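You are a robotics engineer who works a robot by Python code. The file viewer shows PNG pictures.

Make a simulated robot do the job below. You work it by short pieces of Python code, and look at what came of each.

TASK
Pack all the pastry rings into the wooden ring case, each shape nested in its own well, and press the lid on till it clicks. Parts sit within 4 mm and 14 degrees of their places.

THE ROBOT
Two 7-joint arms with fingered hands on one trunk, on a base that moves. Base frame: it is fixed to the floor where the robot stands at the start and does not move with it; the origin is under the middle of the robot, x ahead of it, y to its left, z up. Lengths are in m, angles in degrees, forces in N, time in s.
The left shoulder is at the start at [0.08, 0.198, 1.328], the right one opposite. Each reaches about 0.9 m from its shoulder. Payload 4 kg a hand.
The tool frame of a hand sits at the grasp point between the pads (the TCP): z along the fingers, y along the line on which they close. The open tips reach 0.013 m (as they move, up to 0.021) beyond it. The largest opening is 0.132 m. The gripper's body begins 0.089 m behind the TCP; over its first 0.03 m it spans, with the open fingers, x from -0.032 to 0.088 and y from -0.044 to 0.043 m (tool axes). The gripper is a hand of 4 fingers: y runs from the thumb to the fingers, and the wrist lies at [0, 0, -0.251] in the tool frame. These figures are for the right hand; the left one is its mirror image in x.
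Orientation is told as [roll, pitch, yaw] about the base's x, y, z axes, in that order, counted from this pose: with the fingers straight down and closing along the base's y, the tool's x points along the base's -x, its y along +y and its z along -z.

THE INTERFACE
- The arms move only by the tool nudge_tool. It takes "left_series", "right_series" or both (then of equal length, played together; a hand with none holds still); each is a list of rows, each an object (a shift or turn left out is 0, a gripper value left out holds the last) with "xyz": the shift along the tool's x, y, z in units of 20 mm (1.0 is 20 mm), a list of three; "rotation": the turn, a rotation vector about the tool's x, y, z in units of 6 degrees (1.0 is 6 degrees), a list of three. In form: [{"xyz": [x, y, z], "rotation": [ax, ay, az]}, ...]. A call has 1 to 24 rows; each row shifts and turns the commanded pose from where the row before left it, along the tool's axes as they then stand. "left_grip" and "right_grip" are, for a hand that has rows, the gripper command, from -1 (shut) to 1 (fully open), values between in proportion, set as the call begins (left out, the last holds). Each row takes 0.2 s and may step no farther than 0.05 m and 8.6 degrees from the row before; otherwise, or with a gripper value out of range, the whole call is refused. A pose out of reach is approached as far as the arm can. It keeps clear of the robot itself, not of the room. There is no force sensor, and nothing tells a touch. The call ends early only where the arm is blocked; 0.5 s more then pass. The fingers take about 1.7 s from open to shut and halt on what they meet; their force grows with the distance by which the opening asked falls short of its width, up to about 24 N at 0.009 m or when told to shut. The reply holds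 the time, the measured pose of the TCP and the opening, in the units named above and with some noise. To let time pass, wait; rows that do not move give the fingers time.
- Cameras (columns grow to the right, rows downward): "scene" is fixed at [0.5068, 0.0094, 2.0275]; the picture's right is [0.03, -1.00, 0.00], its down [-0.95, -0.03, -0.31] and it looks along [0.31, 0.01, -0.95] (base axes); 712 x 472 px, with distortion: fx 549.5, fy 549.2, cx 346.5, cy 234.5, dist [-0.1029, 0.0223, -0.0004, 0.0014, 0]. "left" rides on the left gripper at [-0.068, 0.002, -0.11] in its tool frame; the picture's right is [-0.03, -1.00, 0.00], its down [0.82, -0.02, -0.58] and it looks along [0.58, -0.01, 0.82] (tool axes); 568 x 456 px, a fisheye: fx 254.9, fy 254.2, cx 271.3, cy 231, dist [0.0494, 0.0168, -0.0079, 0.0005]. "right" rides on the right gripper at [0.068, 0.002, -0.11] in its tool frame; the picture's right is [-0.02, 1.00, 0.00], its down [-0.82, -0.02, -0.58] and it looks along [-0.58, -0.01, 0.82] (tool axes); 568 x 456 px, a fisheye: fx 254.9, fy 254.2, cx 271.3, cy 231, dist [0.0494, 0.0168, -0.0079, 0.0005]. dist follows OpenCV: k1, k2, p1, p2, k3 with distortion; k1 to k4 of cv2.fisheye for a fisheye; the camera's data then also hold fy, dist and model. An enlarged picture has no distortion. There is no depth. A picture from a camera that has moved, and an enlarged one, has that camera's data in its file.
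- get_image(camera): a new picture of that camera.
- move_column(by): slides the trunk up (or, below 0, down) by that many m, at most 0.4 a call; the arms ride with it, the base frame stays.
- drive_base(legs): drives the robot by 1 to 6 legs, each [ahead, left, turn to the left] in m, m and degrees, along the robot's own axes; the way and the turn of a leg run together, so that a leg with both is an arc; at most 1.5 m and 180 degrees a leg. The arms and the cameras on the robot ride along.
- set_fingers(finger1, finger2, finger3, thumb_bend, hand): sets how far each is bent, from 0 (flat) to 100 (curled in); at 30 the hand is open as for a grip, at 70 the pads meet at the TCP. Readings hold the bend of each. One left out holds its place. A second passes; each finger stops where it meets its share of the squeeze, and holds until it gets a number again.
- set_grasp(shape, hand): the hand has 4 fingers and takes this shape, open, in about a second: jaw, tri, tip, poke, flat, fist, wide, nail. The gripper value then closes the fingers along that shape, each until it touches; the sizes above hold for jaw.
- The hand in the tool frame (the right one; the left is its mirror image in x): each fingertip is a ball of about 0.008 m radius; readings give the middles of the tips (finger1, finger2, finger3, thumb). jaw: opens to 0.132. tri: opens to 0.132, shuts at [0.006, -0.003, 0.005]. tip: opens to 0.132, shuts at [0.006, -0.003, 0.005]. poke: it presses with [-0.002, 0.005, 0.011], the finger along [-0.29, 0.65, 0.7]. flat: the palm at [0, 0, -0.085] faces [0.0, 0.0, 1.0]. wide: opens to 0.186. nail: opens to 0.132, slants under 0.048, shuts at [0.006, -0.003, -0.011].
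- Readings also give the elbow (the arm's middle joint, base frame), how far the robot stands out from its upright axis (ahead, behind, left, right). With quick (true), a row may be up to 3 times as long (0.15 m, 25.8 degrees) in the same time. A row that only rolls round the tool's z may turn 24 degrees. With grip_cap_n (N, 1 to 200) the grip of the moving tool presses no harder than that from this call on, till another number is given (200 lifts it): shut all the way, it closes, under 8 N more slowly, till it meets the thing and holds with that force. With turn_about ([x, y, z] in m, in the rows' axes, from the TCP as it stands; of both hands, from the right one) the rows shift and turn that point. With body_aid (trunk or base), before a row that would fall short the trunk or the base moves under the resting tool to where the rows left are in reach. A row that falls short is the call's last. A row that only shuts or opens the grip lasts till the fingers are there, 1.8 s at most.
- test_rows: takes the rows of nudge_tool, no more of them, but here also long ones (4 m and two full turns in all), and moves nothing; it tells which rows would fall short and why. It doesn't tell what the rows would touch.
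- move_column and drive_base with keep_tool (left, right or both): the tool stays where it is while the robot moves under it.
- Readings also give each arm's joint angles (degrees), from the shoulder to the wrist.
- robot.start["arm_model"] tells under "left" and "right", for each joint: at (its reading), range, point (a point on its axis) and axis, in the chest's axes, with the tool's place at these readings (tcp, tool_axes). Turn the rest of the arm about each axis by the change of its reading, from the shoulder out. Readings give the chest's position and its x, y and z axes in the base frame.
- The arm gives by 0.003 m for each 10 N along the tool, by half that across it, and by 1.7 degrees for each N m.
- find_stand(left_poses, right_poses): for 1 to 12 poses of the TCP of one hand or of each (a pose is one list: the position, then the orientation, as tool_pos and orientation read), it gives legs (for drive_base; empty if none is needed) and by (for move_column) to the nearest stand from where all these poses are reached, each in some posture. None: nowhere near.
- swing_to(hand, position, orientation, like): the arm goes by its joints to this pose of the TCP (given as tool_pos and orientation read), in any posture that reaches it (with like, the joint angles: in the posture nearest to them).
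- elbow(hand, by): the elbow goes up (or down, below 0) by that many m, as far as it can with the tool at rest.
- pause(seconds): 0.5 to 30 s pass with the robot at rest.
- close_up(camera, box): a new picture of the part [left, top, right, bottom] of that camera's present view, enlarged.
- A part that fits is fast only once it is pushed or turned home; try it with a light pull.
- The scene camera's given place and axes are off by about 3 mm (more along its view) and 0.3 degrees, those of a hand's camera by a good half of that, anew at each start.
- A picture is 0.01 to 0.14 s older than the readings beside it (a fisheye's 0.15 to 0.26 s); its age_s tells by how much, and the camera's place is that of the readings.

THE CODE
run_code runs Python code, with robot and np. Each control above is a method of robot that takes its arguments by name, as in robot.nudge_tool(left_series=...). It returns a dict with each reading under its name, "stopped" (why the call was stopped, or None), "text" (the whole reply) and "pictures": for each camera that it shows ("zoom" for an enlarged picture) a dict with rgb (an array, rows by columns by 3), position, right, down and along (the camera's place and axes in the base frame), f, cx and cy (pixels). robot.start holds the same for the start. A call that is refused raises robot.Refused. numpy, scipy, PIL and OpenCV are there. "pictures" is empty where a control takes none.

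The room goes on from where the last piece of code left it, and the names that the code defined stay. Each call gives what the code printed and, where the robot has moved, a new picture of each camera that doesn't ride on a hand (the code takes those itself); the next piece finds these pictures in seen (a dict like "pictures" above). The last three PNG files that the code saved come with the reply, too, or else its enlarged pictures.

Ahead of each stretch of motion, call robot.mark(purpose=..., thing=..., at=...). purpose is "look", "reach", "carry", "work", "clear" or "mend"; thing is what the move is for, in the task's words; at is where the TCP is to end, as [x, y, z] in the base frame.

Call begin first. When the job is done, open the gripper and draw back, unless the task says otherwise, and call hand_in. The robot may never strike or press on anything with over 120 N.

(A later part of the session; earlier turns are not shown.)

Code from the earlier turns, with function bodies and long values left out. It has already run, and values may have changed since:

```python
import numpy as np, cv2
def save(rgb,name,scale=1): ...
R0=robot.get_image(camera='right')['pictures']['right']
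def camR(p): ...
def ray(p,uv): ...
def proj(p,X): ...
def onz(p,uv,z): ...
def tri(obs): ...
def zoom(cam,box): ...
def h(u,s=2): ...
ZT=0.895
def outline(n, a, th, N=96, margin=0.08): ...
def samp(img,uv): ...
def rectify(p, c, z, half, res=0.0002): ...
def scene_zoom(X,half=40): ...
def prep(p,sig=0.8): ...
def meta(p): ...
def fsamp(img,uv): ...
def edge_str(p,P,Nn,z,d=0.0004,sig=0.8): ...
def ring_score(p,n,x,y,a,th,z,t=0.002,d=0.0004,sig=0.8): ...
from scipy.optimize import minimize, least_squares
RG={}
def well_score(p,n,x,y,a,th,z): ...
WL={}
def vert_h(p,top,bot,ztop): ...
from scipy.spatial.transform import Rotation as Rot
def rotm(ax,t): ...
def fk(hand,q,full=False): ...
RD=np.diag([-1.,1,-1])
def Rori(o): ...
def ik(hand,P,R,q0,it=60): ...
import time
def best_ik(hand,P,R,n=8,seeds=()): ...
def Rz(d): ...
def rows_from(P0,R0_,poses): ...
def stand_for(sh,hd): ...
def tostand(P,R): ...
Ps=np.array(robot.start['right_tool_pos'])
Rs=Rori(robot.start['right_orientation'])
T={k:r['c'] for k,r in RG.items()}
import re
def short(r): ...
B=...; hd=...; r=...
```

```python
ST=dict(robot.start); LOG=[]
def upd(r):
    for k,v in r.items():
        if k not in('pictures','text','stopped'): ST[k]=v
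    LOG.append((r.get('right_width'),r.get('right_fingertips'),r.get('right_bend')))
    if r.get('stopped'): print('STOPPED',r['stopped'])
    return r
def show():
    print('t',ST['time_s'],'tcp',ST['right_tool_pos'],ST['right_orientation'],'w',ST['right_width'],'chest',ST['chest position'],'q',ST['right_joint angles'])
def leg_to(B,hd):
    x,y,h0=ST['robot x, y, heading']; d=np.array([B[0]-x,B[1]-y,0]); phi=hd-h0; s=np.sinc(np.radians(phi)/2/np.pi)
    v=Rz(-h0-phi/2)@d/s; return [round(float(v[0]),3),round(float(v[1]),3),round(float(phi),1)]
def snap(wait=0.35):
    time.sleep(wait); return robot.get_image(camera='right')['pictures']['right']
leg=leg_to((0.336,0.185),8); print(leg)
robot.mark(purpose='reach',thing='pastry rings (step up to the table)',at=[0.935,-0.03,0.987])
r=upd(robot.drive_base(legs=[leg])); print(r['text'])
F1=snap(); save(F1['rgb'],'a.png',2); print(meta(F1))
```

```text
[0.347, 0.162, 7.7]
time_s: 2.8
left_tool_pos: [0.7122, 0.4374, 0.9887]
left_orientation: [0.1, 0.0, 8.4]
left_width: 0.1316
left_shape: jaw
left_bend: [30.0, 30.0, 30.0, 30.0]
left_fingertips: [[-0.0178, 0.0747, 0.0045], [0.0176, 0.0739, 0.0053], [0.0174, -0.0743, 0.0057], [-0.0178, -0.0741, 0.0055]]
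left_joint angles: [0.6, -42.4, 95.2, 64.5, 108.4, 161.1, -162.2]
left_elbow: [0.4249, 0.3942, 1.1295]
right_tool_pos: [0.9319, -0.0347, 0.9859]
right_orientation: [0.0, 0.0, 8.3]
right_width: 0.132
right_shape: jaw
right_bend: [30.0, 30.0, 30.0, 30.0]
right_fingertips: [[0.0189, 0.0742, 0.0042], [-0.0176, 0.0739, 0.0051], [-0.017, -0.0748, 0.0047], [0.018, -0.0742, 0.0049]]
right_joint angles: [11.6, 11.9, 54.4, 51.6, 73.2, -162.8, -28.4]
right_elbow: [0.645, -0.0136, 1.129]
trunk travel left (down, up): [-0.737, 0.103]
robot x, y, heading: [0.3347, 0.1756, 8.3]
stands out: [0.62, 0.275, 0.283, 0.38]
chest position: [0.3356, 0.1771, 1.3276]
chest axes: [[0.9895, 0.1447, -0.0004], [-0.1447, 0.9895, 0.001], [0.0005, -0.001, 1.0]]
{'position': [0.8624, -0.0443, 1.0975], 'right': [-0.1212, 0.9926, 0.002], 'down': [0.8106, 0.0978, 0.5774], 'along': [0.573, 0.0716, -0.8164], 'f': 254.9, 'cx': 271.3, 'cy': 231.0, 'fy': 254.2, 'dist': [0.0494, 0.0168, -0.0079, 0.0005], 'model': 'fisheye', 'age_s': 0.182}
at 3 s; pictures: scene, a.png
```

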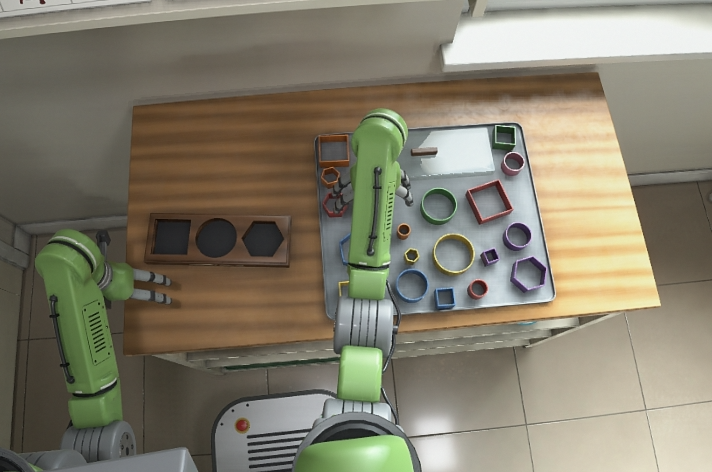

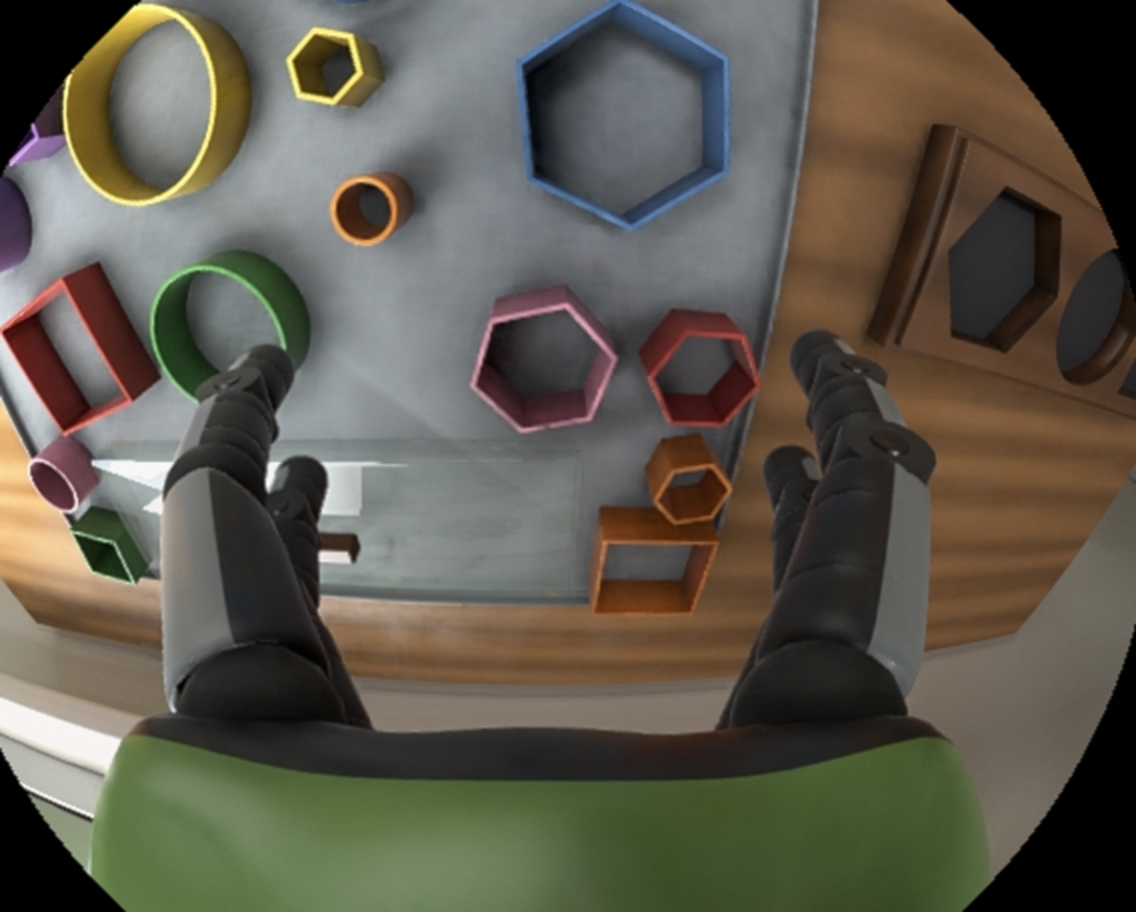

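```python
def he_of(p,pos,ori):
    Rt=Rori(ori); return Rt.T@(np.array(p['position'])-pos), camR(p)@Rt
a1,b1=he_of(R0,np.array(robot.start['right_tool_pos']),robot.start['right_orientation']); a2,b2=he_of(F1,np.array(ST['right_tool_pos']),ST['right_orientation'])
print(a1,a2,b1.round(4),b2.round(4))
HE=dict(t=np.array([0.068,0.002,-0.11]),R=Rot.from_matrix([b1,b2]).mean().as_matrix())
CMD=dict(P=np.array([0.931,-0.0355,0.987]),R=Rori([0,0,8.3]))
def own(p,P=None,R=None):
    P=CMD['P'] if P is None else P; R=CMD['R'] if R is None else R
    q=dict(p); q['given']=(np.array(p['position']),camR(p)) if 'given' not in p else p['given']
    q['position']=P+R@HE['t']; C=HE['R']@R.T; q['right'],q['down'],q['along']=C; q['toolP']=P.copy(); q['toolR']=R.copy(); return q
def meta(p): return {k:(np.round(v,4).tolist() if isinstance(v,np.ndarray) else v) for k,v in p.items() if k in('position','along','f','cx','cy','age_s')}
FISH={k:F1[k] for k in('f','fy','cx','cy','dist','model','position','right','down','along')}
def hzoom(pts,pad=8):
    uv=proj(own(FISH),pts); lo=uv.min(0)-pad; hi=uv.max(0)+pad
    box=[max(0,lo[0]),max(0,lo[1]),min(568,hi[0]),min(456,hi[1])]
    return own(zoom('right',box))
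def ring_pts(k,c,z,th,grow=0.004,H=0.03,a=None):
    r=RG[k]; P,_=outline(r['n'],(a or r['a'])+grow,th,48,0); P=P+c
    return np.vstack([np.c_[P,np.full(len(P),z)],np.c_[P,np.full(len(P),z-H)]])
for k in RG:
    RG[k]['a_s']=RG[k]['a']; RG[k]['c_s']=RG[k]['c'].copy(); RG[k]['th_s']=RG[k]['th']
    RG[k]['a']=(round((RG[k]['a']*2e3-7.6)/10)*10+7.6)/2e3
for k in WL: WL[k]['c_s']=WL[k]['c'].copy()
def edges_of(n,a,t,H,which):
    # edge sets in the ring's own frame (origin: middle of the top rim)
    P,Nn=outline(n,a,0.0,96); N3=np.c_[Nn,np.zeros(len(P))]; out=[]
    if 'o' in which: out.append(('o',np.c_[P,np.zeros(len(P))],N3))
    if 'i' in which: Pi,_=outline(n,a-t,0.0,96); out.append(('i',np.c_[Pi,np.zeros(len(P))],N3))
    if 'b' in which: out.append(('b',np.c_[P,np.full(len(P),-H)],N3))
    if 'j' in which: Pi,_=outline(n,a-t,0.0,96); out.append(('j',np.c_[Pi,np.full(len(P),-H)],N3))
    return out
def poseM(q): return Rot.from_rotvec([q[4],q[5],0]).as_matrix()@rotm([0,0,1],q[3]),np.array(q[:3])
def finger_mask(p):
    if '_m' not in p:
        im=cv2.GaussianBlur(np.asarray(p['rgb']).astype(np.float32),(0,0),1.0); mx=im.max(2); mn=im.min(2)
        p['_m']=((mx-mn)/(mx+8))[...,None].astype(np.float32)
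    return p['_m']
def find_edges(p,X,N,win,sig=0.8,needsat=True):
    img=prep(p,sig); uv=proj(p,X); T3=np.cross([0,0,1.],N); tg=proj(p,X+T3*1e-4)-uv; tg/=np.linalg.norm(tg,axis=1,keepdims=True); n2=np.c_[tg[:,1],-tg[:,0]]
    sc=np.abs(np.sum((proj(p,X+N*1e-3)-uv)*n2,1))  # px per mm
    s=np.linspace(-1,1,21)[None,:]*np.maximum(win*sc,1.5)[:,None]
    U=uv[:,None,:]+s[...,None]*n2[:,None,:]
    g=0
    for o in (-1.5,0,1.5):
        V=U+o*tg[:,None,:]; g=g+fsamp(img,V+0.7*n2[:,None,:])-fsamp(img,V-0.7*n2[:,None,:])
    g=np.linalg.norm(g,axis=2)/3; i=g.argmax(1); ok=(i>0)&(i<20); i=np.clip(i,1,19); ar=np.arange(len(i))
    g0,g1,g2=g[ar,i-1],g[ar,i],g[ar,i+1]; d=np.clip(0.5*(g0-g2)/(g0-2*g1+g2-1e-9),-.5,.5); off=s[ar,i]+d*(s[:,1]-s[:,0])
    e=uv+off[:,None]*n2; Hh,Ww=img.shape[:2]
    ok&=(g1>4)&(e[:,0]>2)&(e[:,1]>2)&(e[:,0]<Ww-3)&(e[:,1]<Hh-3)
    if needsat:
        m=finger_mask(p); sat=np.maximum(fsamp(m,e+2*n2)[:,0],fsamp(m,e-2*n2)[:,0]); ok&=sat>0.14
    return e,n2,ok,g1
def fit_shape(p,n,a,q0,free=(0,1,2,3),which='oi',t=0.002,H=0.03,search=0.0,wins=(0.9,0.7,0.6),needsat=True,vis=None,dth=0):
    q=np.zeros(6); q[:len(q0)]=q0; E=edges_of(n,a,t,H,which); free=[f for f in free if not(n==0 and f==3)]
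    lab=np.concatenate([[e[0]]*len(e[1]) for e in E]); XL=np.vstack([e[1] for e in E]); NL=np.vstack([e[2] for e in E]); cam=np.array(p['position'])
    def world(q): R,c=poseM(q); return XL@R.T+c,NL@R.T
    def visible(q):
        X,N=world(q); d=cam-X; cs=np.sum(d[:,:2]*N[:,:2],1)/np.linalg.norm(d,axis=1); v=np.ones(len(X),bool)
        v[(lab=='b')&(cs<0.12)]=False
        R,c=poseM(q); top=(X+d*(H/d[:,2:3])-c)@R
        if n: an=2*np.pi*np.arange(n)/n; rad=(top[:,:2]@np.array([np.cos(an),np.sin(an)])).max(1)
        else: rad=np.hypot(top[:,0],top[:,1])
        v[(lab=='j')&((cs>-0.12)|(rad>a-t-0.0015))]=False
        if vis is not None: v&=vis(X)
        return v
    if search>0:
        img=prep(p,1.0); best=(-1,None); top=np.isin(lab,['o','i'])&visible(q)
        g=np.arange(-search,search+1e-9,0.0006); G=np.array([(x,y,0) for x in g for y in g])
        for th in (np.radians(np.arange(-dth,dth+.1,2.0)) if n and dth else [0]):
            q2=q.copy(); q2[3]+=th; X,N=world(q2); X=X[top][::2];N=N[top][::2]
            XX=(X[None]+G[:,None]).reshape(-1,3); NN=np.tile(N,(len(G),1))
            ua=proj(p,XX+NN*5e-4); ub=proj(p,XX-NN*5e-4)
            s=np.sqrt(np.linalg.norm(fsamp(img,ua)-fsamp(img,ub),axis=1)).reshape(len(G),-1).mean(1); i=s.argmax()
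            if s[i]>best[0]: q3=q2.copy(); q3[:3]+=G[i]; best=(s[i],q3)
        q=best[1]
    for w in wins:
        X,N=world(q); e,n2,ok,g=find_edges(p,X,N,w,needsat=needsat); ok&=visible(q)
        def res(v):
            qq=q.copy(); qq[free]+=v*np.array([1e-3]*3+[0.02]*3)[free]; X,_=world(qq); return np.sum((proj(p,X[ok])-e[ok])*n2[ok],1)
        s=least_squares(res,np.zeros(len(free)),loss='cauchy',f_scale=0.6); q[free]+=s.x*np.array([1e-3]*3+[0.02]*3)[free]
    r=s.fun; X,_=world(q)
    info=dict(n=int(ok.sum()),nv=int(visible(q).sum()),inl=int((np.abs(r)<1).sum()),med=float(np.median(np.abs(r))),uv=proj(p,X[visible(q)]),obs=(XL[ok],e[ok],n2[ok],lab[ok],r))
    return q,info
def overlay(p,infos,name=None,scale=2):
    im=cv2.resize(np.asarray(p['rgb']).astype(np.uint8),None,fx=scale,fy=scale,interpolation=cv2.INTER_CUBIC)
    for inf in infos:
        for u in (inf['uv'] if isinstance(inf,dict) else inf): cv2.circle(im,tuple(np.round((u+0.5)*scale-0.5).astype(int)),1,(0,255,255),-1)
    if name: save(im,name)
    return im
def pq(q): return '(%.4f %.4f %.4f) th %.1f tilt %.1f %.1f'%(q[0],q[1],q[2],*np.degrees(q[3:6]))
def pi_(i): return 'pts %d/%d inl %d med %.2f'%(i['n'],i['nv'],i['inl'],i['med'])
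ims=[];V1={}
for k in ('H_pk','H_rd','H_or','S_or','H_bl','C_or','H_ye','C_gr','C_ye'):
    r=RG[k]; p=hzoom(ring_pts(k,r['c'],ZT,r['th'],0.012))
    q,inf=fit_shape(p,r['n'],r['a'],[*r['c'],ZT,r['th']],search=0.012,wins=(0.9,0.9,0.7,0.6)); V1[k]=(p,q,inf)
    print(k,pq(q),pi_(inf),'d',((q[:2]-r['c'])*1e3).round(1),round(np.degrees(q[3]-r['th']),1),round(p['f']))
    ims.append(cv2.resize(overlay(p,[inf],scale=1),(500,500)))
save(np.vstack([np.hstack(ims[i*3:i*3+3]) for i in range(3)]),'a.png')
```

```text
[ 6.97910074e-02 -1.00000000e-04 -1.09378358e-01] [ 0.07015786  0.00053331 -0.1116    ] [[-0.0235  0.9997  0.0016]
 [-0.8151 -0.0183 -0.579 ]
 [-0.5788 -0.0149  0.8153]] [[-0.0234  0.9997 -0.002 ]
 [-0.8162 -0.0202 -0.5774]
 [-0.5773 -0.0119  0.8164]]
H_pk (0.9585 -0.0316 0.8935) th 19.1 tilt 0.0 0.0 pts 192/192 inl 188 med 0.32 d [ 6.1 -7.7] 0.0 1106
H_rd (0.9527 0.0424 0.8940) th 4.9 tilt 0.0 0.0 pts 187/192 inl 178 med 0.35 d [ 5.8 -7.8] 0.3 1155
H_or (1.0181 0.0555 0.8939) th 17.3 tilt 0.0 0.0 pts 192/192 inl 189 med 0.48 d [ 6.  -7.5] 0.2 1510
S_or (1.0860 0.0507 0.8942) th 4.6 tilt 0.0 0.0 pts 190/192 inl 178 med 0.48 d [ 6.1 -7.5] 0.1 1227
H_bl (0.8488 -0.0140 0.8932) th -18.1 tilt 0.0 0.0 pts 192/192 inl 192 med 0.18 d [ 5.7 -7.8] 0.1 620
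C_or (0.8951 -0.1105 0.8932) th 0.0 tilt 0.0 0.0 pts 192/192 inl 178 med 0.34 d [ 6.  -7.7] 0.0 1212
H_ye (0.8380 -0.1280 0.8928) th -12.4 tilt 0.0 0.0 pts 192/192 inl 160 med 0.48 d [ 5.9 -7.9] 0.1 895
C_gr (0.9577 -0.1889 0.8930) th 0.0 tilt 0.0 0.0 pts 132/192 inl 123 med 0.25 d [ 6.4 -8. ] 0.0 739
C_ye (0.8459 -0.2193 0.8925) th 0.0 tilt 0.0 0.0 pts 191/192 inl 179 med 0.29 d [ 6.  -8.2] 0.0 348
at 3 s; pictures: a.png
```

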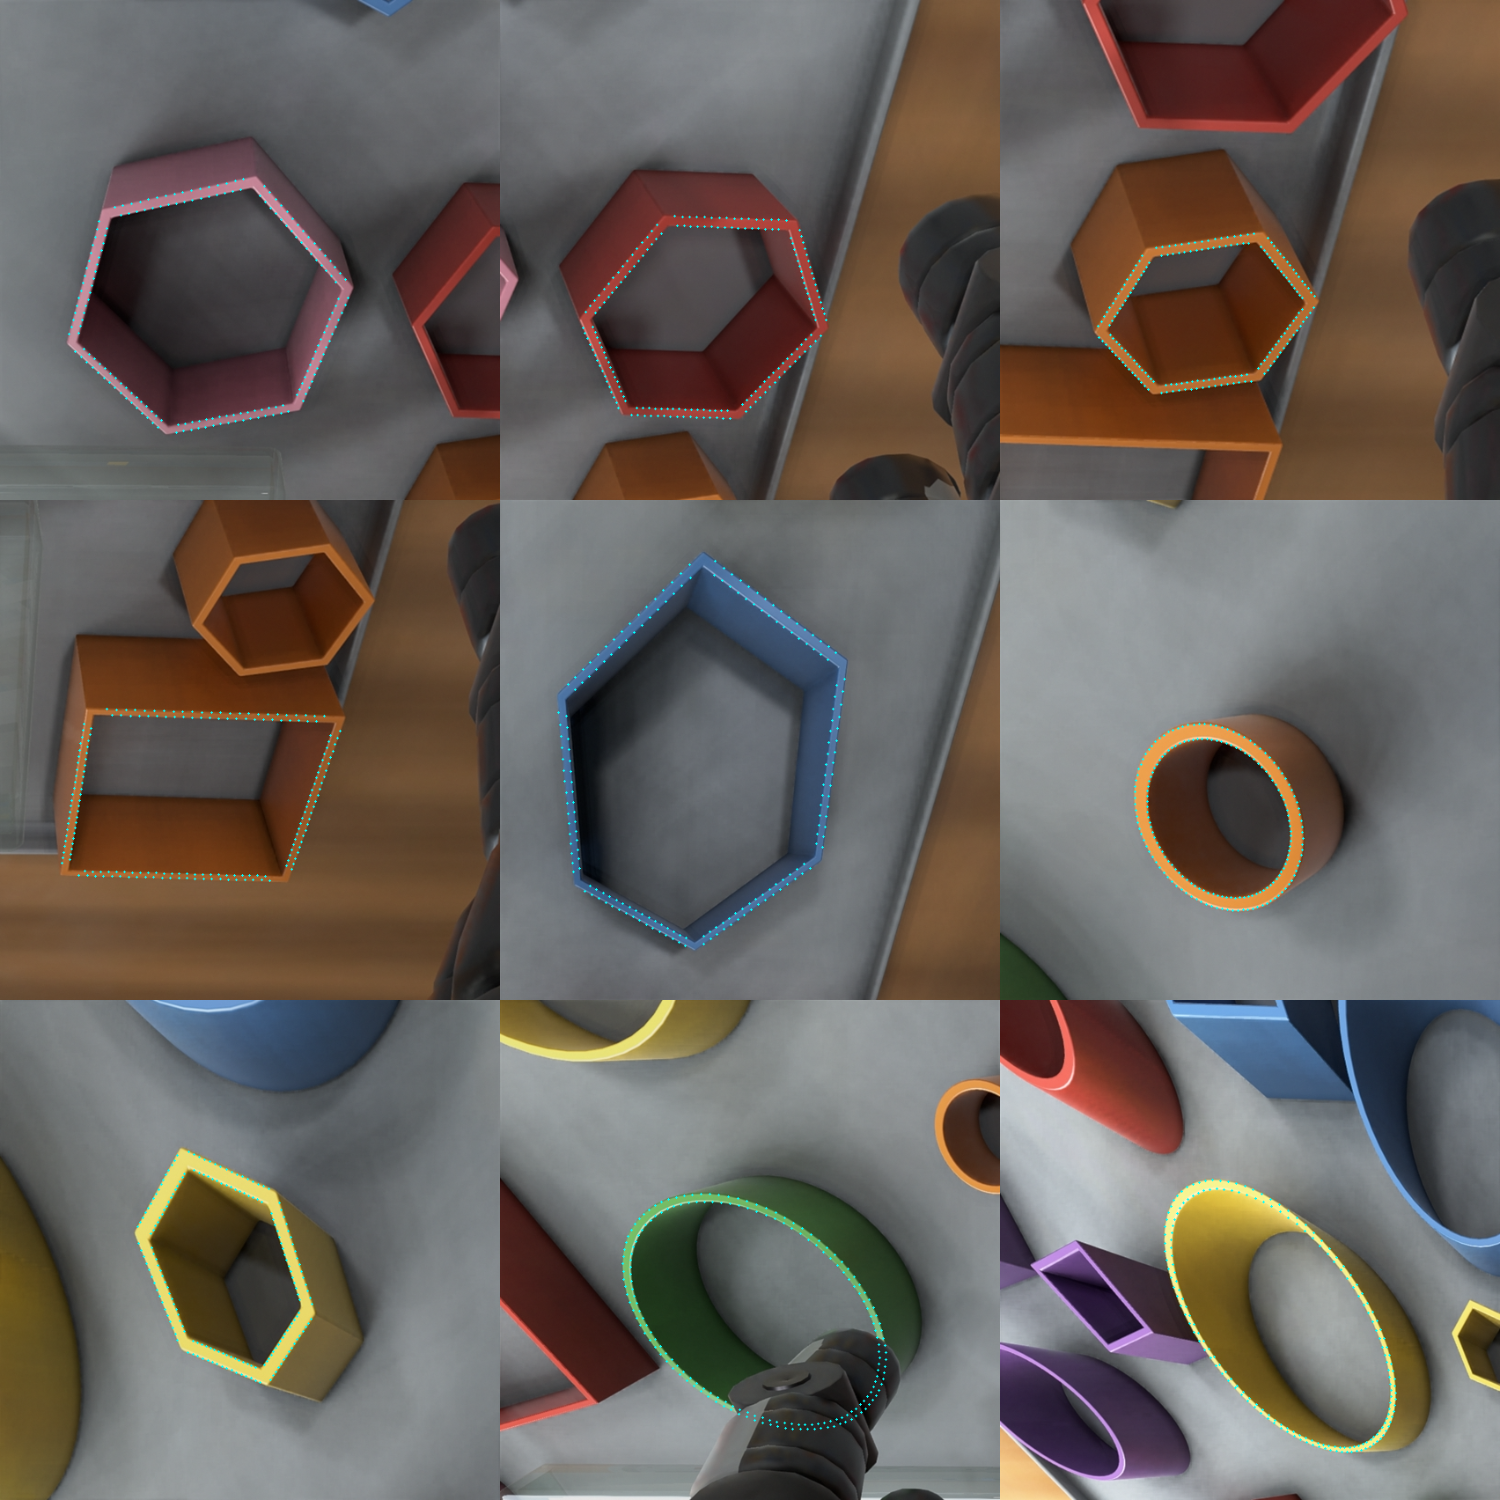

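```python
OFF=np.array([0.006,-0.0078]); ZT=0.8935
for k in RG: RG[k]['c']=RG[k]['c_s']+OFF
for k in WL: WL[k]['c']=WL[k]['c_s']+OFF
ims=[];TZ=[]
tipsN=np.array([[.018,.074,.005],[-.018,.074,.005],[-.018,-.074,.005],[.018,-.074,.005]])
def sphere_outline(p,c,r,N=60):
    d=c-np.array(p['position']); L=np.linalg.norm(d); d/=L; u=np.cross(d,[0,0,1.]); u/=np.linalg.norm(u); v=np.cross(d,u); t=np.linspace(0,2*np.pi,N,endpoint=False)
    return c-d*r*r/L+r*np.sqrt(1-r*r/L/L)*(np.cos(t)[:,None]*u+np.sin(t)[:,None]*v)
for t in tipsN:
    c=CMD['P']+CMD['R']@t; p=hzoom(sphere_outline(own(FISH),c,0.02)); TZ.append(p)
    ims.append(overlay(p,[proj(p,sphere_outline(p,c,0.008))],scale=1))
save(np.vstack([np.hstack(ims[:2]),np.hstack(ims[2:])]),'a.png')
w=WL['H']; P,_=outline(6,w['a']+0.03,w['th']); pw=hzoom(np.c_[P+w['c'],np.full(len(P),0.885)])
q,inf=fit_shape(pw,6,0.041,[*w['c'],0.8855,w['th']],which='o',search=0.005,needsat=False,wins=(1.5,0.9,0.7,0.6)); print(pq(q),pi_(inf),q[:2]-w['c'])
for H in (0.018,0.019,0.020,0.021,0.022):
    q2,inf2=fit_shape(pw,6,0.041,q,free=(0,),which='ij',t=0,H=H,needsat=False,wins=(1.2,)); o=inf2['obs']; print(H,np.median(o[4][o[3]=='j']),np.median(np.abs(o[4][o[3]=='j'])))
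overlay(pw,[inf],'b.png')
p,q,_=V1['H_pk']
for H in (0.029,0.0295,0.030,0.0305,0.031):
    q2,inf2=fit_shape(p,6,RG['H_pk']['a'],q,free=(0,),which='oibj',H=H,wins=(1.2,)); o=inf2['obs']; print(H,np.median(o[4][o[3]=='b']),np.median(o[4][o[3]=='j']))
```

```text
(0.8651 0.1966 0.8878) th 0.9 tilt 0.0 0.0 pts 96/96 inl 96 med 0.11 [-1.44838166e-03 -3.84038438e-05]
0.018 -0.7862695724679677 0.7862695724679677
0.019 -0.919092291901608 0.919092291901608
0.02 -0.044378823571393874 0.12103029422291427
0.021 1.2074433847995123 1.2074433847995123
0.022 0.2034683326219451 0.2034683326219451
0.029 0.4351980997020572 -0.744494785690531
0.0295 -0.22864135630283883 0.13175892332606098
0.03 -0.7357399043741668 0.9215122798814891
0.0305 -1.439054785116891 1.6481983437047183
0.031 -1.916452728992203 2.424223922012009
at 3 s; pictures: a.png, b.png
```

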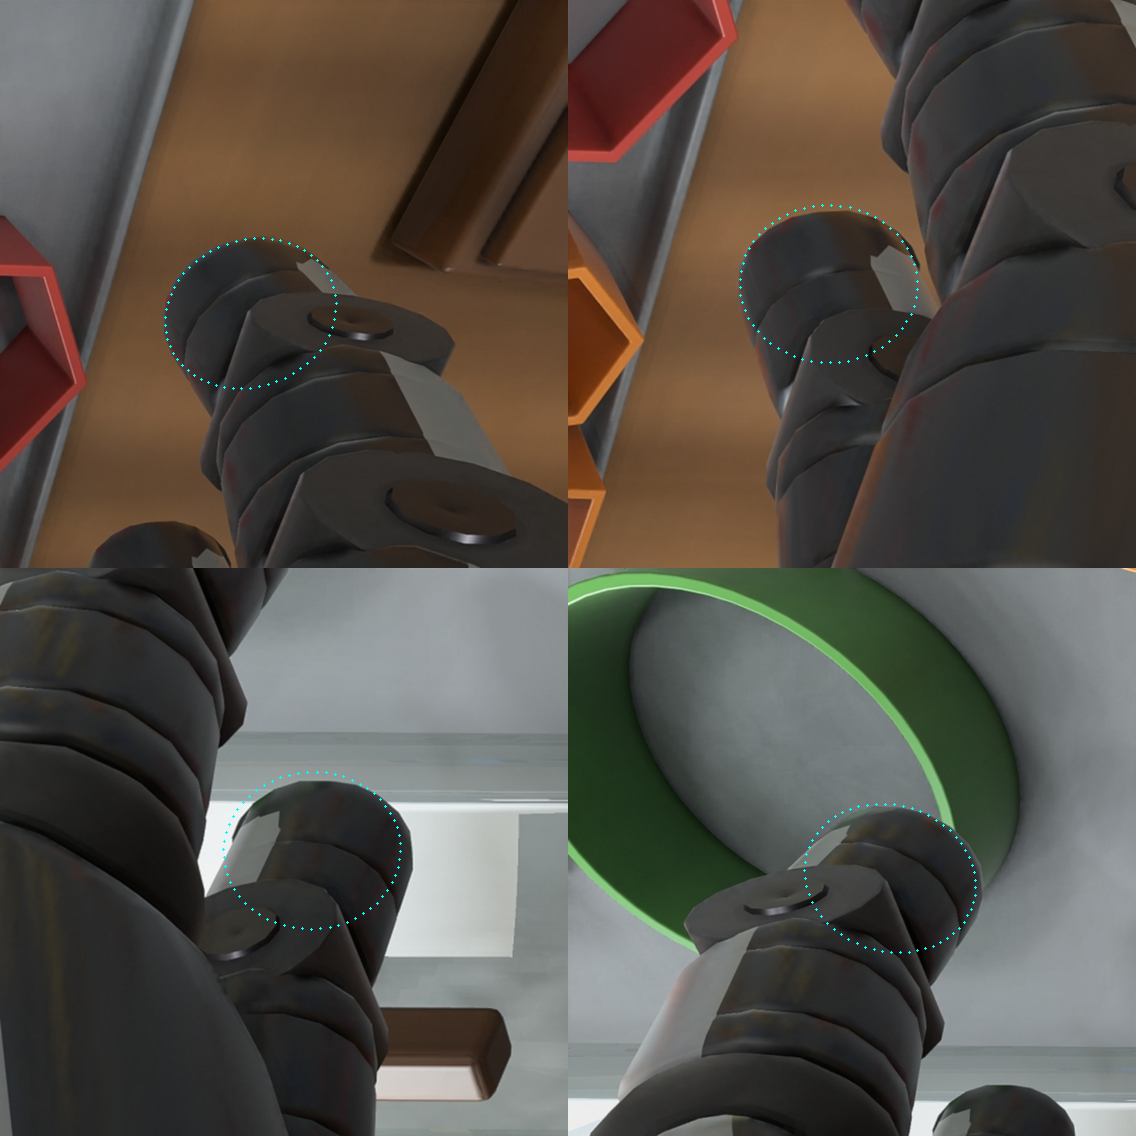

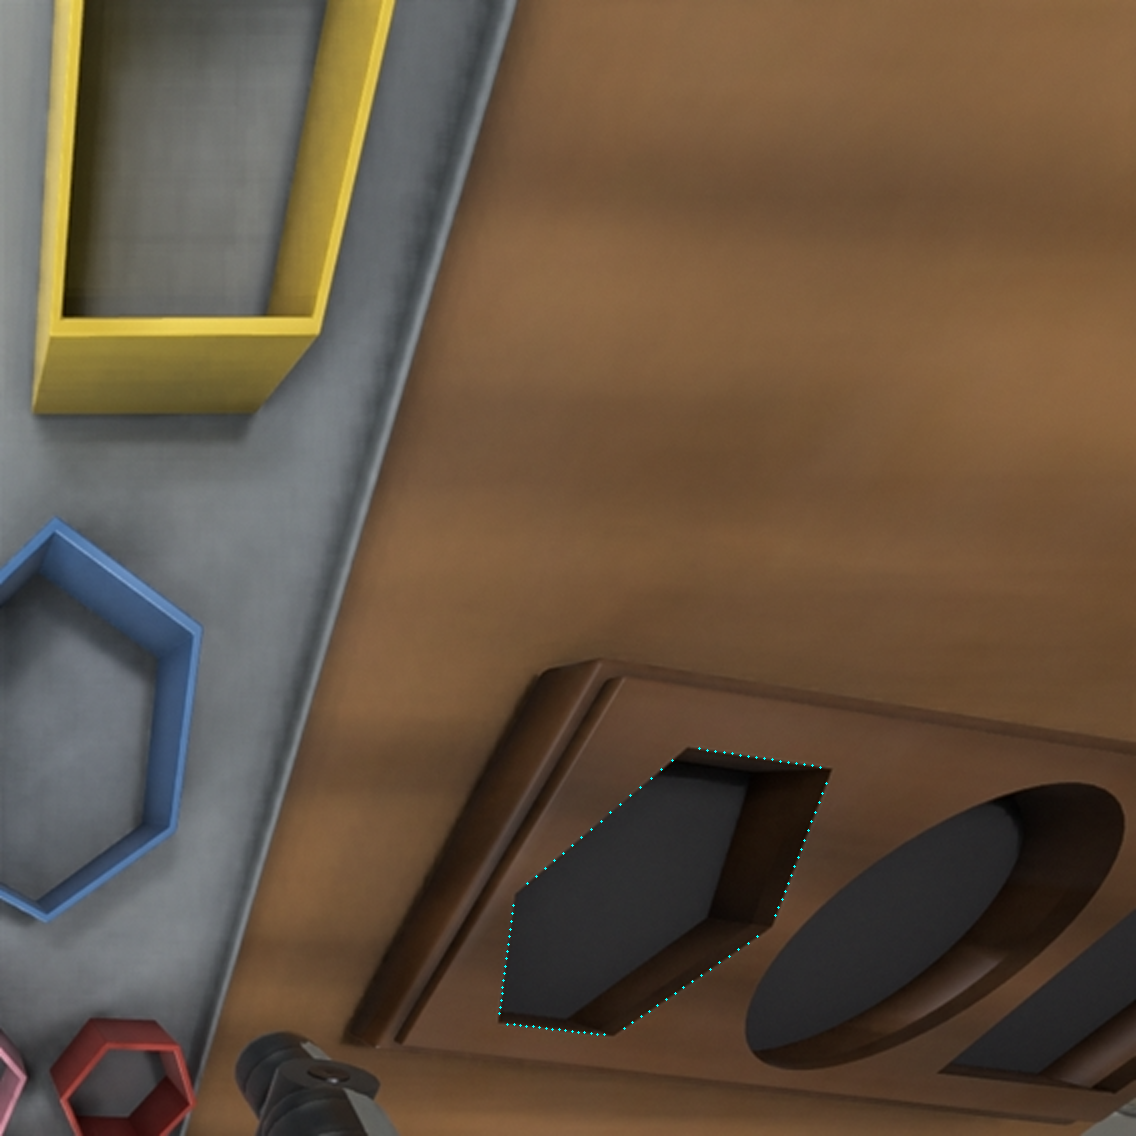

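```python
HR=0.0294; ZC=0.8867; ZF=ZC-0.020; RB=0.008
WL['S']['a']=WL['H']['a']=0.041; WL['C']['a']=0.046
for k in WL: WL[k]['c']=WL[k]['c_s']+[0.005,-0.0078]; WL[k]['th']=np.radians(0.8)
for k,(p,q,inf) in V1.items(): RG[k]['c']=q[:2].copy(); RG[k]['th']=q[3]
for k in RG: RG[k]['at']='tray'; RG[k]['z']=ZT
LID=dict(c=np.array([1.0789,-0.148])+OFF,th=np.radians(6.6),half=(0.0565,0.159))
def sdf(n,a,c,th,X):
    X=(np.atleast_2d(X)[:,:2]-c)@rotm([0,0,1],th)[:2,:2]
    if n==0: return np.hypot(*X.T)-a
    an=np.arctan2(X[:,1],X[:,0]); an=(an+np.pi/n)%(2*np.pi/n)-np.pi/n; r=np.hypot(*X.T); u=r*np.cos(an)-a; v=np.abs(r*np.sin(an))-a*np.tan(np.pi/n)
    return np.where((v>0),np.hypot(u,v),u)
def sdf_lid(X):
    X=np.abs((np.atleast_2d(X)[:,:2]-LID['c'])@rotm([0,0,1],LID['th'])[:2,:2])-LID['half']; return np.linalg.norm(np.maximum(X,0),axis=1)+np.minimum(X.max(1),0)
def rel_angle(k):
    r=RG[k]
    if r['n']==4 and r['a']<0.02: return 45.
    return 0.
def tip_y(k,cl):
    r=RG[k]; ys=np.arange(0.008,0.08,0.0001); d=sdf(r['n'],r['a'],np.zeros(2),np.radians(rel_angle(k)),np.c_[np.full(len(ys),0.018),ys]); return ys[np.argmax(d>=RB+cl)]
def tip_z(y): return 0.005+0.008*(1-((y-0.041)/0.033)**2)
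def tips_xy(c,yaw,y): return np.array([[.018,y],[-.018,y],[-.018,-y],[.018,-y]])@Rz(yaw)[:2,:2].T+c
def clear_of_others(k,c,yaw,ys,own_well=False):
    X=np.vstack([tips_xy(c,yaw,y) for y in ys]); d=[sdf(r['n'],r['a'],r['c'],r['th'],X).min() for j,r in RG.items() if j!=k and not(r['at']=='well' and j[0]==k[0])]
    if LID.get('at','tray')=='tray': d.append(sdf_lid(X).min()+0.001)
    return min(d)-RB
def yaws(k,th,lo=-110,hi=110):
    n=RG[k]['n']
    if n==0: return list(np.arange(lo,hi+1,5.))
    y=np.degrees(th)+rel_angle(k)+np.arange(-8,9)*360/n; return [v for v in y if lo<=v<=hi]
def options(k):
    r=RG[k]; yc,yo,yr=tip_y(k,0),tip_y(k,0.005),tip_y(k,0.003); w=WL[k[0]]
    a=[(round(y),round(1e3*clear_of_others(k,r['c'],y,[yc,yo]))) for y in yaws(k,r['th'])]
    b=[(round(y),round(1e3*clear_of_others(k,w['c'],y,[yc,yr]))) for y in yaws(k,w['th'])]
    if r['n']==0: a=a[1::3];b=b[1::3]
    print(k,'y contact %.1f open %.1f release %.1f'%(yc*1e3,yo*1e3,yr*1e3),'\n  pick',a,'\n  place',b)
ORDER=['C_or','C_rd','S_pu','S_bl','H_ye','H_or','H_rd','H_pk','H_pu','H_bl','C_pk','C_pu','S_gr','C_bl','C_gr','C_ye','S_ye','S_or','S_rd']
import copy; keep=copy.deepcopy(RG)
for k in ORDER:
    options(k); RG[k].update(at='well',c=WL[k[0]]['c'],th=WL[k[0]]['th'])
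RG=keep
```

```text
C_or y contact 12.3 open 19.9 release 17.1 
  pick [(-105, 10), (-90, 15), (-75, 21), (-60, 16), (-45, 11), (-30, 9), (-15, 11), (0, 16), (15, 20), (30, 17), (45, 13), (60, 9), (75, 10), (90, 15), (105, 21)] 
  place [(-105, 213), (-90, 215), (-75, 218), (-60, 217), (-45, 214), (-30, 213), (-15, 213), (0, 215), (15, 219), (30, 218), (45, 215), (60, 213), (75, 213), (90, 215), (105, 218)]
C_rd y contact 19.9 open 26.3 release 23.8 
  pick [(-105, 9), (-90, 7), (-75, 9), (-60, 14), (-45, 11), (-30, 8), (-15, 8), (0, 11), (15, 16), (30, 15), (45, 14), (60, 13), (75, 9), (90, 7), (105, 9)] 
  place [(-105, 209), (-90, 213), (-75, 218), (-60, 217), (-45, 212), (-30, 209), (-15, 208), (0, 209), (15, 213), (30, 212), (45, 209), (60, 208), (75, 209), (90, 213), (105, 218)]
S_pu y contact 12.9 open 20.0 release 17.1 
  pick [(-24, 4), (66, 6)] 
  place [(-44, 50), (46, 50)]
S_bl y contact 20.0 open 27.0 release 24.2 
  pick [(-39, 1), (51, 10)] 
  place [(-44, 45), (46, 45)]
H_ye y contact 14.8 open 20.6 release 18.3 
  pick [(-72, -1), (-12, 3), (48, -5), (108, -1)] 
  place [(-59, 52), (1, 60), (61, 52)]
H_or y contact 20.6 open 26.4 release 24.1 
  pick [(-103, -5), (-43, -6), (17, 2), (77, -5)] 
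  place [(-59, 50), (1, 54), (61, 50)]
H_rd y contact 26.4 open 32.2 release 29.8 
  pick [(-55, 6), (5, 6), (65, 9)] 
  place [(-59, 48), (1, 49), (61, 48)]
H_pk y contact 32.2 open 37.9 release 35.6 
  pick [(-101, 6), (-41, 8), (19, 22), (79, 6)] 
  place [(-59, 46), (1, 43), (61, 46)]
H_pu y contact 37.9 open 43.7 release 41.4 
  pick [(-102, 4), (-42, 6), (18, 39), (78, 4)] 
  place [(-59, 45), (1, 38), (61, 45)]
H_bl y contact 43.7 open 49.5 release 47.2 
  pick [(-78, 11), (-18, 34), (42, 19), (102, 11)] 
  place [(-59, 45), (1, 32), (61, 45)]
C_pk y contact 26.3 open 32.1 release 29.8 
  pick [(-105, -1), (-90, 4), (-75, -1), (-60, -2), (-45, 0), (-30, 2), (-15, 2), (0, 4), (15, 4), (30, 2), (45, 0), (60, -2), (75, -1), (90, 4), (105, -1)] 
  place [(-105, 32), (-90, 40), (-75, 32), (-60, 25), (-45, 18), (-30, 16), (-15, 18), (0, 25), (15, 19), (30, 16), (45, 18), (60, 24), (75, 32), (90, 40), (105, 32)]
C_pu y contact 32.1 open 37.8 release 35.5 
  pick [(-105, 9), (-90, 8), (-75, 10), (-60, 10), (-45, 8), (-30, 9), (-15, 12), (0, 19), (15, 27), (30, 30), (45, 21), (60, 13), (75, 9), (90, 8), (105, 10)] 
  place [(-105, 33), (-90, 43), (-75, 34), (-60, 25), (-45, 16), (-30, 11), (-15, 13), (0, 20), (15, 13), (30, 11), (45, 16), (60, 24), (75, 33), (90, 43), (105, 34)]
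S_gr y contact 31.9 open 36.9 release 34.9 
  pick [(-93, 6), (-3, -9), (87, 6)] 
  place [(-89, 52), (1, 32), (91, 52)]
C_bl y contact 37.8 open 43.3 release 41.1 
  pick [(-105, 19), (-90, 26), (-75, 36), (-60, 47), (-45, 48), (-30, 38), (-15, 28), (0, 20), (15, 17), (30, 19), (45, 20), (60, 17), (75, 19), (90, 26), (105, 36)] 
  place [(-105, 34), (-90, 45), (-75, 35), (-60, 25), (-45, 15), (-30, 7), (-15, 7), (0, 16), (15, 8), (30, 6), (45, 14), (60, 24), (75, 34), (90, 45), (105, 35)]
C_gr y contact 43.3 open 48.6 release 46.5 
  pick [(-105, 14), (-90, 13), (-75, 16), (-60, 13), (-45, 13), (-30, 20), (-15, 16), (0, 13), (15, 15), (30, 15), (45, 14), (60, 17), (75, 14), (90, 13), (105, 16)] 
  place [(-105, 36), (-90, 48), (-75, 37), (-60, 25), (-45, 14), (-30, 4), (-15, 2), (0, 11), (15, 3), (30, 3), (45, 13), (60, 24), (75, 36), (90, 48), (105, 37)]
C_ye y contact 48.6 open 53.9 release 51.8 
  pick [(-105, 35), (-90, 42), (-75, 55), (-60, 68), (-45, 81), (-30, 77), (-15, 64), (0, 51), (15, 39), (30, 34), (45, 37), (60, 35), (75, 35), (90, 42), (105, 55)] 
  place [(-105, 37), (-90, 51), (-75, 38), (-60, 25), (-45, 12), (-30, 2), (-15, -3), (0, 6), (15, -2), (30, 1), (45, 11), (60, 24), (75, 37), (90, 51), (105, 38)]
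S_ye y contact 36.9 open 41.9 release 39.9 
  pick [(-83, 147), (7, 142), (97, 147)] 
  place [(-89, 39), (1, 12), (91, 39)]
S_or y contact 41.9 open 46.9 release 44.9 
  pick [(-85, 21), (5, -8), (95, 21)] 
  place [(-89, 41), (1, 7), (91, 41)]
S_rd y contact 46.9 open 51.9 release 49.9 
  pick [(-68, 11), (22, 38)] 
  place [(-89, 44), (1, 3), (91, 44)]
at 3 s; pictures: none, as the robot has not moved
```

```python
def yaw_of(R): return np.degrees(np.arctan2(*(R@RD)[[1,0],0]))
CMD['yaw']=8.3
def dense(pts,rad):
    pts=[np.array(p,float) for p in pts]; out=[pts[0]]
    for i in range(1,len(pts)-1):
        a,b,c=pts[i-1],pts[i],pts[i+1]; r1,r2=rad[i-1]; la=np.linalg.norm(a-b); lc=np.linalg.norm(c-b)
        s=b+(a-b)*min(r1/la,1.0 if i==1 else .5); e=b+(c-b)*min(r2/lc,1.0 if i==len(pts)-2 else .5)
        out+=[(1-t)**2*s+2*t*(1-t)*b+t*t*e for t in np.linspace(0,1,20)]
    out.append(pts[-1]); out=np.array(out); L=np.r_[0,np.cumsum(np.linalg.norm(np.diff(out,axis=0),axis=1))]
    s=np.linspace(0,L[-1],400); return np.stack([np.interp(s,L,out[:,j]) for j in range(3)],1)
def profile(L,first=0.010,last=0.008,acc=0.014,vmax=0.048,nmin=1):
    for n in range(nmin,60):
        i=np.arange(n); v=np.minimum(np.minimum(first+acc*i,last+acc*i[::-1]),vmax)
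        if v.sum()>=L: return np.cumsum(v)/v.sum()
def plan(pts,yaw,rad=(),nmin=1,turn=(0.,1.),**kw):
    D=dense([CMD['P']]+list(pts),rad); seg=np.linalg.norm(np.diff(D,axis=0),axis=1); L=seg.sum(); dy=yaw-CMD['yaw']
    hl=np.r_[0,np.cumsum(np.linalg.norm(np.diff(D[:,:2],axis=0),axis=1))]; u=np.linspace(0,1,len(D))
    for n in range(nmin,40):
        f=profile(L,nmin=n,**kw); P=np.stack([np.interp(f,u,D[:,j]) for j in range(3)],1)
        if hl[-1]>0.02:
            hf=np.interp(f,u,hl)/hl[-1]; act=np.diff(np.r_[0,hf])>1e-3; w=np.minimum(np.diff(np.r_[0,hf]),0.6/max(1,act.sum()))*act
        else: w=np.diff(np.r_[0,f])
        Y=CMD['yaw']+dy*np.cumsum(w)/w.sum()
        if np.abs(np.diff(np.r_[CMD['yaw'],Y])).max()<=8.4: return [(p,y) for p,y in zip(P,Y)]
RES=[]
def run(seq,grip=None,cap=None,left=None,test=True,**kw):
    assert len(seq)<=24,len(seq)
    rows=rows_from(CMD['P'],CMD['R'],[(p,Rori([0,0,y])) for p,y in seq]); a=dict(right_series=rows)
    if left is not None: a['left_series']=left
    if test:
        t=robot.test_rows(**a)['text']
        if not t.startswith('every'): raise RuntimeError(t)
    if grip is not None: a['right_grip']=float(np.clip(grip,-1,1))
    if cap is not None: a['grip_cap_n']=cap
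    r=upd(robot.nudge_tool(**a,**kw))
    CMD['P']=np.array(seq[-1][0],float); CMD['yaw']=float(seq[-1][1]); CMD['R']=Rori([0,0,CMD['yaw']])
    e=np.array(ST['right_tool_pos'])-CMD['P']; RES.append(e)
    print('  t %.1f rows %d err'%(ST['time_s'],len(seq)),(e*1e3).round(1),'ori',np.round(np.array(ST['right_orientation'])-[0,0,CMD['yaw']],1),'w %.1f'%(ST['right_width']*1e3),'chest z',ST['chest position'][2])
    if r.get('stopped'): print(r['text']); raise RuntimeError('stopped')
    return r
def g_of(y): return (2*(y-RB))/0.066-1
def hold(n=1): return [(CMD['P'].copy(),CMD['yaw'])]*n
k='C_or'; r=RG[k]; ZH=0.930
seq=plan([[*r['c'],ZH]],10,nmin=9); print(len(seq))
# left hand: swing 50 degrees about its shoulder axis
Pl=np.array(ST['left_tool_pos']); yl=ST['left_orientation'][2]; sh=np.array(ST['chest position'])+Rz(yl)@[0.077,0.198,0]; sh[2]=Pl[2]
f=profile(0.3,nmin=len(seq)); print(len(f),np.diff(np.r_[0,f])*50)
left=rows_from(Pl,Rori([0,0,yl]),[(sh+Rz(50*s)@(Pl-sh),Rori([0,0,yl+50*s])) for s in f])
seq=plan([[*r['c'],ZH]],10,nmin=len(f))
robot.mark(purpose='reach',thing='smallest round ring (orange)',at=[*map(float,r['c']),ZH])
rr=run(seq,grip=g_of(tip_y(k,0.006)),left=left); print(rr['text'],tip_y(k,0.006))
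F=snap(); p=hzoom(ring_pts(k,r['c'],ZT,r['th'],0.016))
q,inf=fit_shape(p,r['n'],r['a'],[*r['c'],ZT,r['th']],search=0.004,which='oibj',H=HR); print(pq(q),pi_(inf),q[:2]-r['c'])
overlay(p,[inf],'a.png'); save(F['rgb'],'b.png',2)
```

```text
9
10 [1.51515152 3.63636364 5.75757576 7.27272727 7.27272727 7.27272727
 7.27272727 5.45454545 3.33333333 1.21212121]
Traceback (most recent call last):
  File "code17", line 52, in <module>
    rr=run(seq,grip=g_of(tip_y(k,0.006)),left=left); print(rr['text'],tip_y(k,0.006))
  File "code17", line 33, in run
    if not t.startswith('every'): raise RuntimeError(t)
                                  ^^^^^^^^^^^^^^^^^^^^^
RuntimeError: left hand would fall short: row 3, 4, 5, 6, 7, 8, 9, 10 (row 3: the arm would meet the robot's body; short by 0.028 m and 5.0 degrees; another posture of the arm reaches the last pose; with body_aid the robot looks for a place from which the rows are in reach)
left fingertips at the last pose, as now bent (base frame): [[0.5, 0.725, 0.983], [0.481, 0.695, 0.983], [0.607, 0.617, 0.982], [0.626, 0.648, 0.982]]
right fingertips at the last pose, as now bent (base frame): [[0.865, -0.038, 0.926], [0.901, -0.031, 0.926], [0.926, -0.177, 0.926], [0.891, -0.183, 0.926]]
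at 3 s; pictures: scene
```

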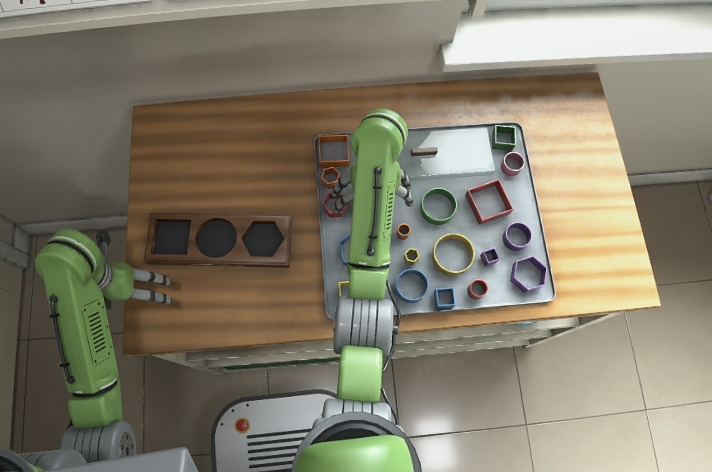

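```python
f=profile(0.3,nmin=9); seq=plan([[*r['c'],ZH]],10,nmin=len(f))
for d in ([-0.03,0.28,0],[0,0.28,0],[0.02,0.28,0]):
    left=rows_from(Pl,Rori([0,0,yl]),[(Pl+s*(Rz(yl)@d),Rori([0,0,yl+30*s])) for s in f])
    t=robot.test_rows(left_series=left)['text']; print(d,t[:200])
    if t.startswith('every'): break
assert t.startswith('every')
robot.mark(purpose='reach',thing='smallest round ring (orange)',at=[*map(float,r['c']),ZH])
rr=run(seq,grip=g_of(tip_y(k,0.006)),left=left); print(rr['text'],tip_y(k,0.006))
F=snap(); p=hzoom(ring_pts(k,r['c'],ZT,r['th'],0.016))
q,inf=fit_shape(p,r['n'],r['a'],[*r['c'],ZT,r['th']],search=0.004,which='oibj',H=HR); print(pq(q),pi_(inf),q[:2]-r['c'])
overlay(p,[inf],'a.png'); save(F['rgb'],'b.png',2)
```

```text
[-0.03, 0.28, 0] left hand would fall short: row 3, 4, 5, 6, 7, 8, 9, 10 (row 3: the arm would meet the robot's body; short by 0.027 m and 3.0 degrees; another posture of the arm reaches the last pose; with body_aid t
[0, 0.28, 0] left hand would fall short: row 3, 4, 5, 6, 7, 8, 9, 10 (row 3: the arm would meet the robot's body; short by 0.025 m and 3.0 degrees; another posture of the arm reaches the last pose; with body_aid t
[0.02, 0.28, 0] left hand would fall short: row 3, 4, 5, 6, 7 (row 3: the arm would meet the robot's body; short by 0.024 m and 2.0 degrees; another posture of the arm reaches the last pose; with body_aid the robot l
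Traceback (most recent call last):
  File "code18", line 7, in <module>
    assert t.startswith('every')
           ~~~~~~~~~~~~^^^^^^^^^
AssertionError
at 3 s; pictures: scene
```

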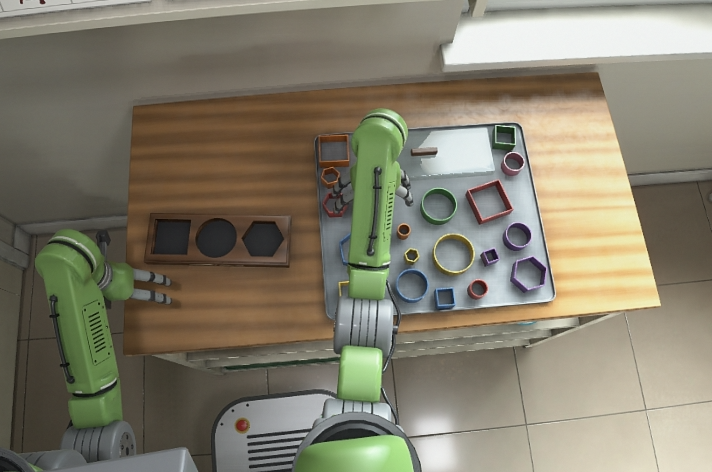

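```python
f=profile(0.33,nmin=10); seq=plan([[*r['c'],ZH]],10,nmin=len(f)); ok=False
for dr,dz in ((0.08,-0.02),(0.10,-0.02),(0.12,-0.03)):
    ps=[]
    for s in f:
        e=1-(1-s)**2; ps.append((sh+Rz(42*s)@(Pl-sh)*(1+dr/0.336*e)+[0,0,dz*e],Rori([0,0,yl+42*s])))
    left=rows_from(Pl,Rori([0,0,yl]),ps); mx=max(np.linalg.norm(x['xyz']) for x in left)*0.02
    t=robot.test_rows(left_series=left)['text']; print(dr,mx,ps[-1][0].round(3),t[:200])
    if t.startswith('every') and mx<0.05: ok=True; break
assert ok
robot.mark(purpose='reach',thing='smallest round ring (orange)',at=[*map(float,r['c']),ZH])
rr=run(seq,grip=g_of(tip_y(k,0.006)),left=left); print(rr['text'],tip_y(k,0.006))
F=snap(); p=hzoom(ring_pts(k,r['c'],ZT,r['th'],0.016))
q,inf=fit_shape(p,r['n'],r['a'],[*r['c'],ZT,r['th']],search=0.004,which='oibj',H=HR); print(pq(q),pi_(inf),q[:2]-r['c'])
overlay(p,[inf],'a.png'); save(F['rgb'],'b.png',2)
```

```text
0.08 0.043828613469780196 [0.642 0.706 0.969] every row is in reach
left fingertips at the last pose, as now bent (base frame): [[0.596, 0.768, 0.963], [0.573, 0.74, 0.963], [0.687, 0.645, 0.962], [0.71, 0.673, 0.962]]
  t 5.7 rows 10 err [ 1.2  2.1 -1.3] ori [0.  0.2 0. ] w 25.2 chest z 1.3308
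time_s: 5.7
left_tool_pos: [0.639, 0.7055, 0.9694]
left_orientation: [0.0, 0.1, 50.5]
left_width: 0.1316
left_shape: jaw
left_bend: [30.0, 30.0, 30.0, 30.0]
left_fingertips: [[-0.0178, 0.0747, 0.0045], [0.0176, 0.0739, 0.0053], [0.0174, -0.0743, 0.0057], [-0.0178, -0.0741, 0.0055]]
left_joint angles: [43.2, -17.2, 79.6, 52.6, 115.0, 153.9, -156.1]
left_elbow: [0.4569, 0.4781, 1.1279]
right_tool_pos: [0.8963, -0.1084, 0.9287]
right_orientation: [0.0, 0.2, 10.0]
right_width: 0.0252
right_shape: jaw
right_bend: [62.0, 62.0, 62.0, 62.0]
right_fingertips: [[0.0188, 0.0215, 0.0052], [-0.018, 0.0216, 0.0048], [-0.0184, -0.0219, 0.005], [0.0179, -0.0206, 0.0046]]
right_joint angles: [21.2, 4.7, 48.8, 60.1, 62.3, -150.5, -50.6]
right_elbow: [0.6063, -0.0437, 1.0916]
left joints allow a turn about the tool's z of: [20.0, -330.0]
right joints allow a turn about the tool's z of: [240.0, -130.0]
trunk travel left (down, up): [-0.737, 0.103]
robot x, y, heading: [0.3349, 0.1756, 8.3]
stands out: [0.575, 0.275, 0.556, 0.428]
chest position: [0.3366, 0.1802, 1.3308]
chest axes: [[0.9895, 0.1447, -0.002], [-0.1447, 0.9895, -0.0002], [0.002, 0.0005, 1.0]] 0.02119999999999992
(0.8948 -0.1111 0.8944) th 0.0 tilt 0.0 0.0 pts 254/254 inl 207 med 0.35 [-0.00024817 -0.00055245]
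at 6 s; pictures: scene, a.png, b.png
```

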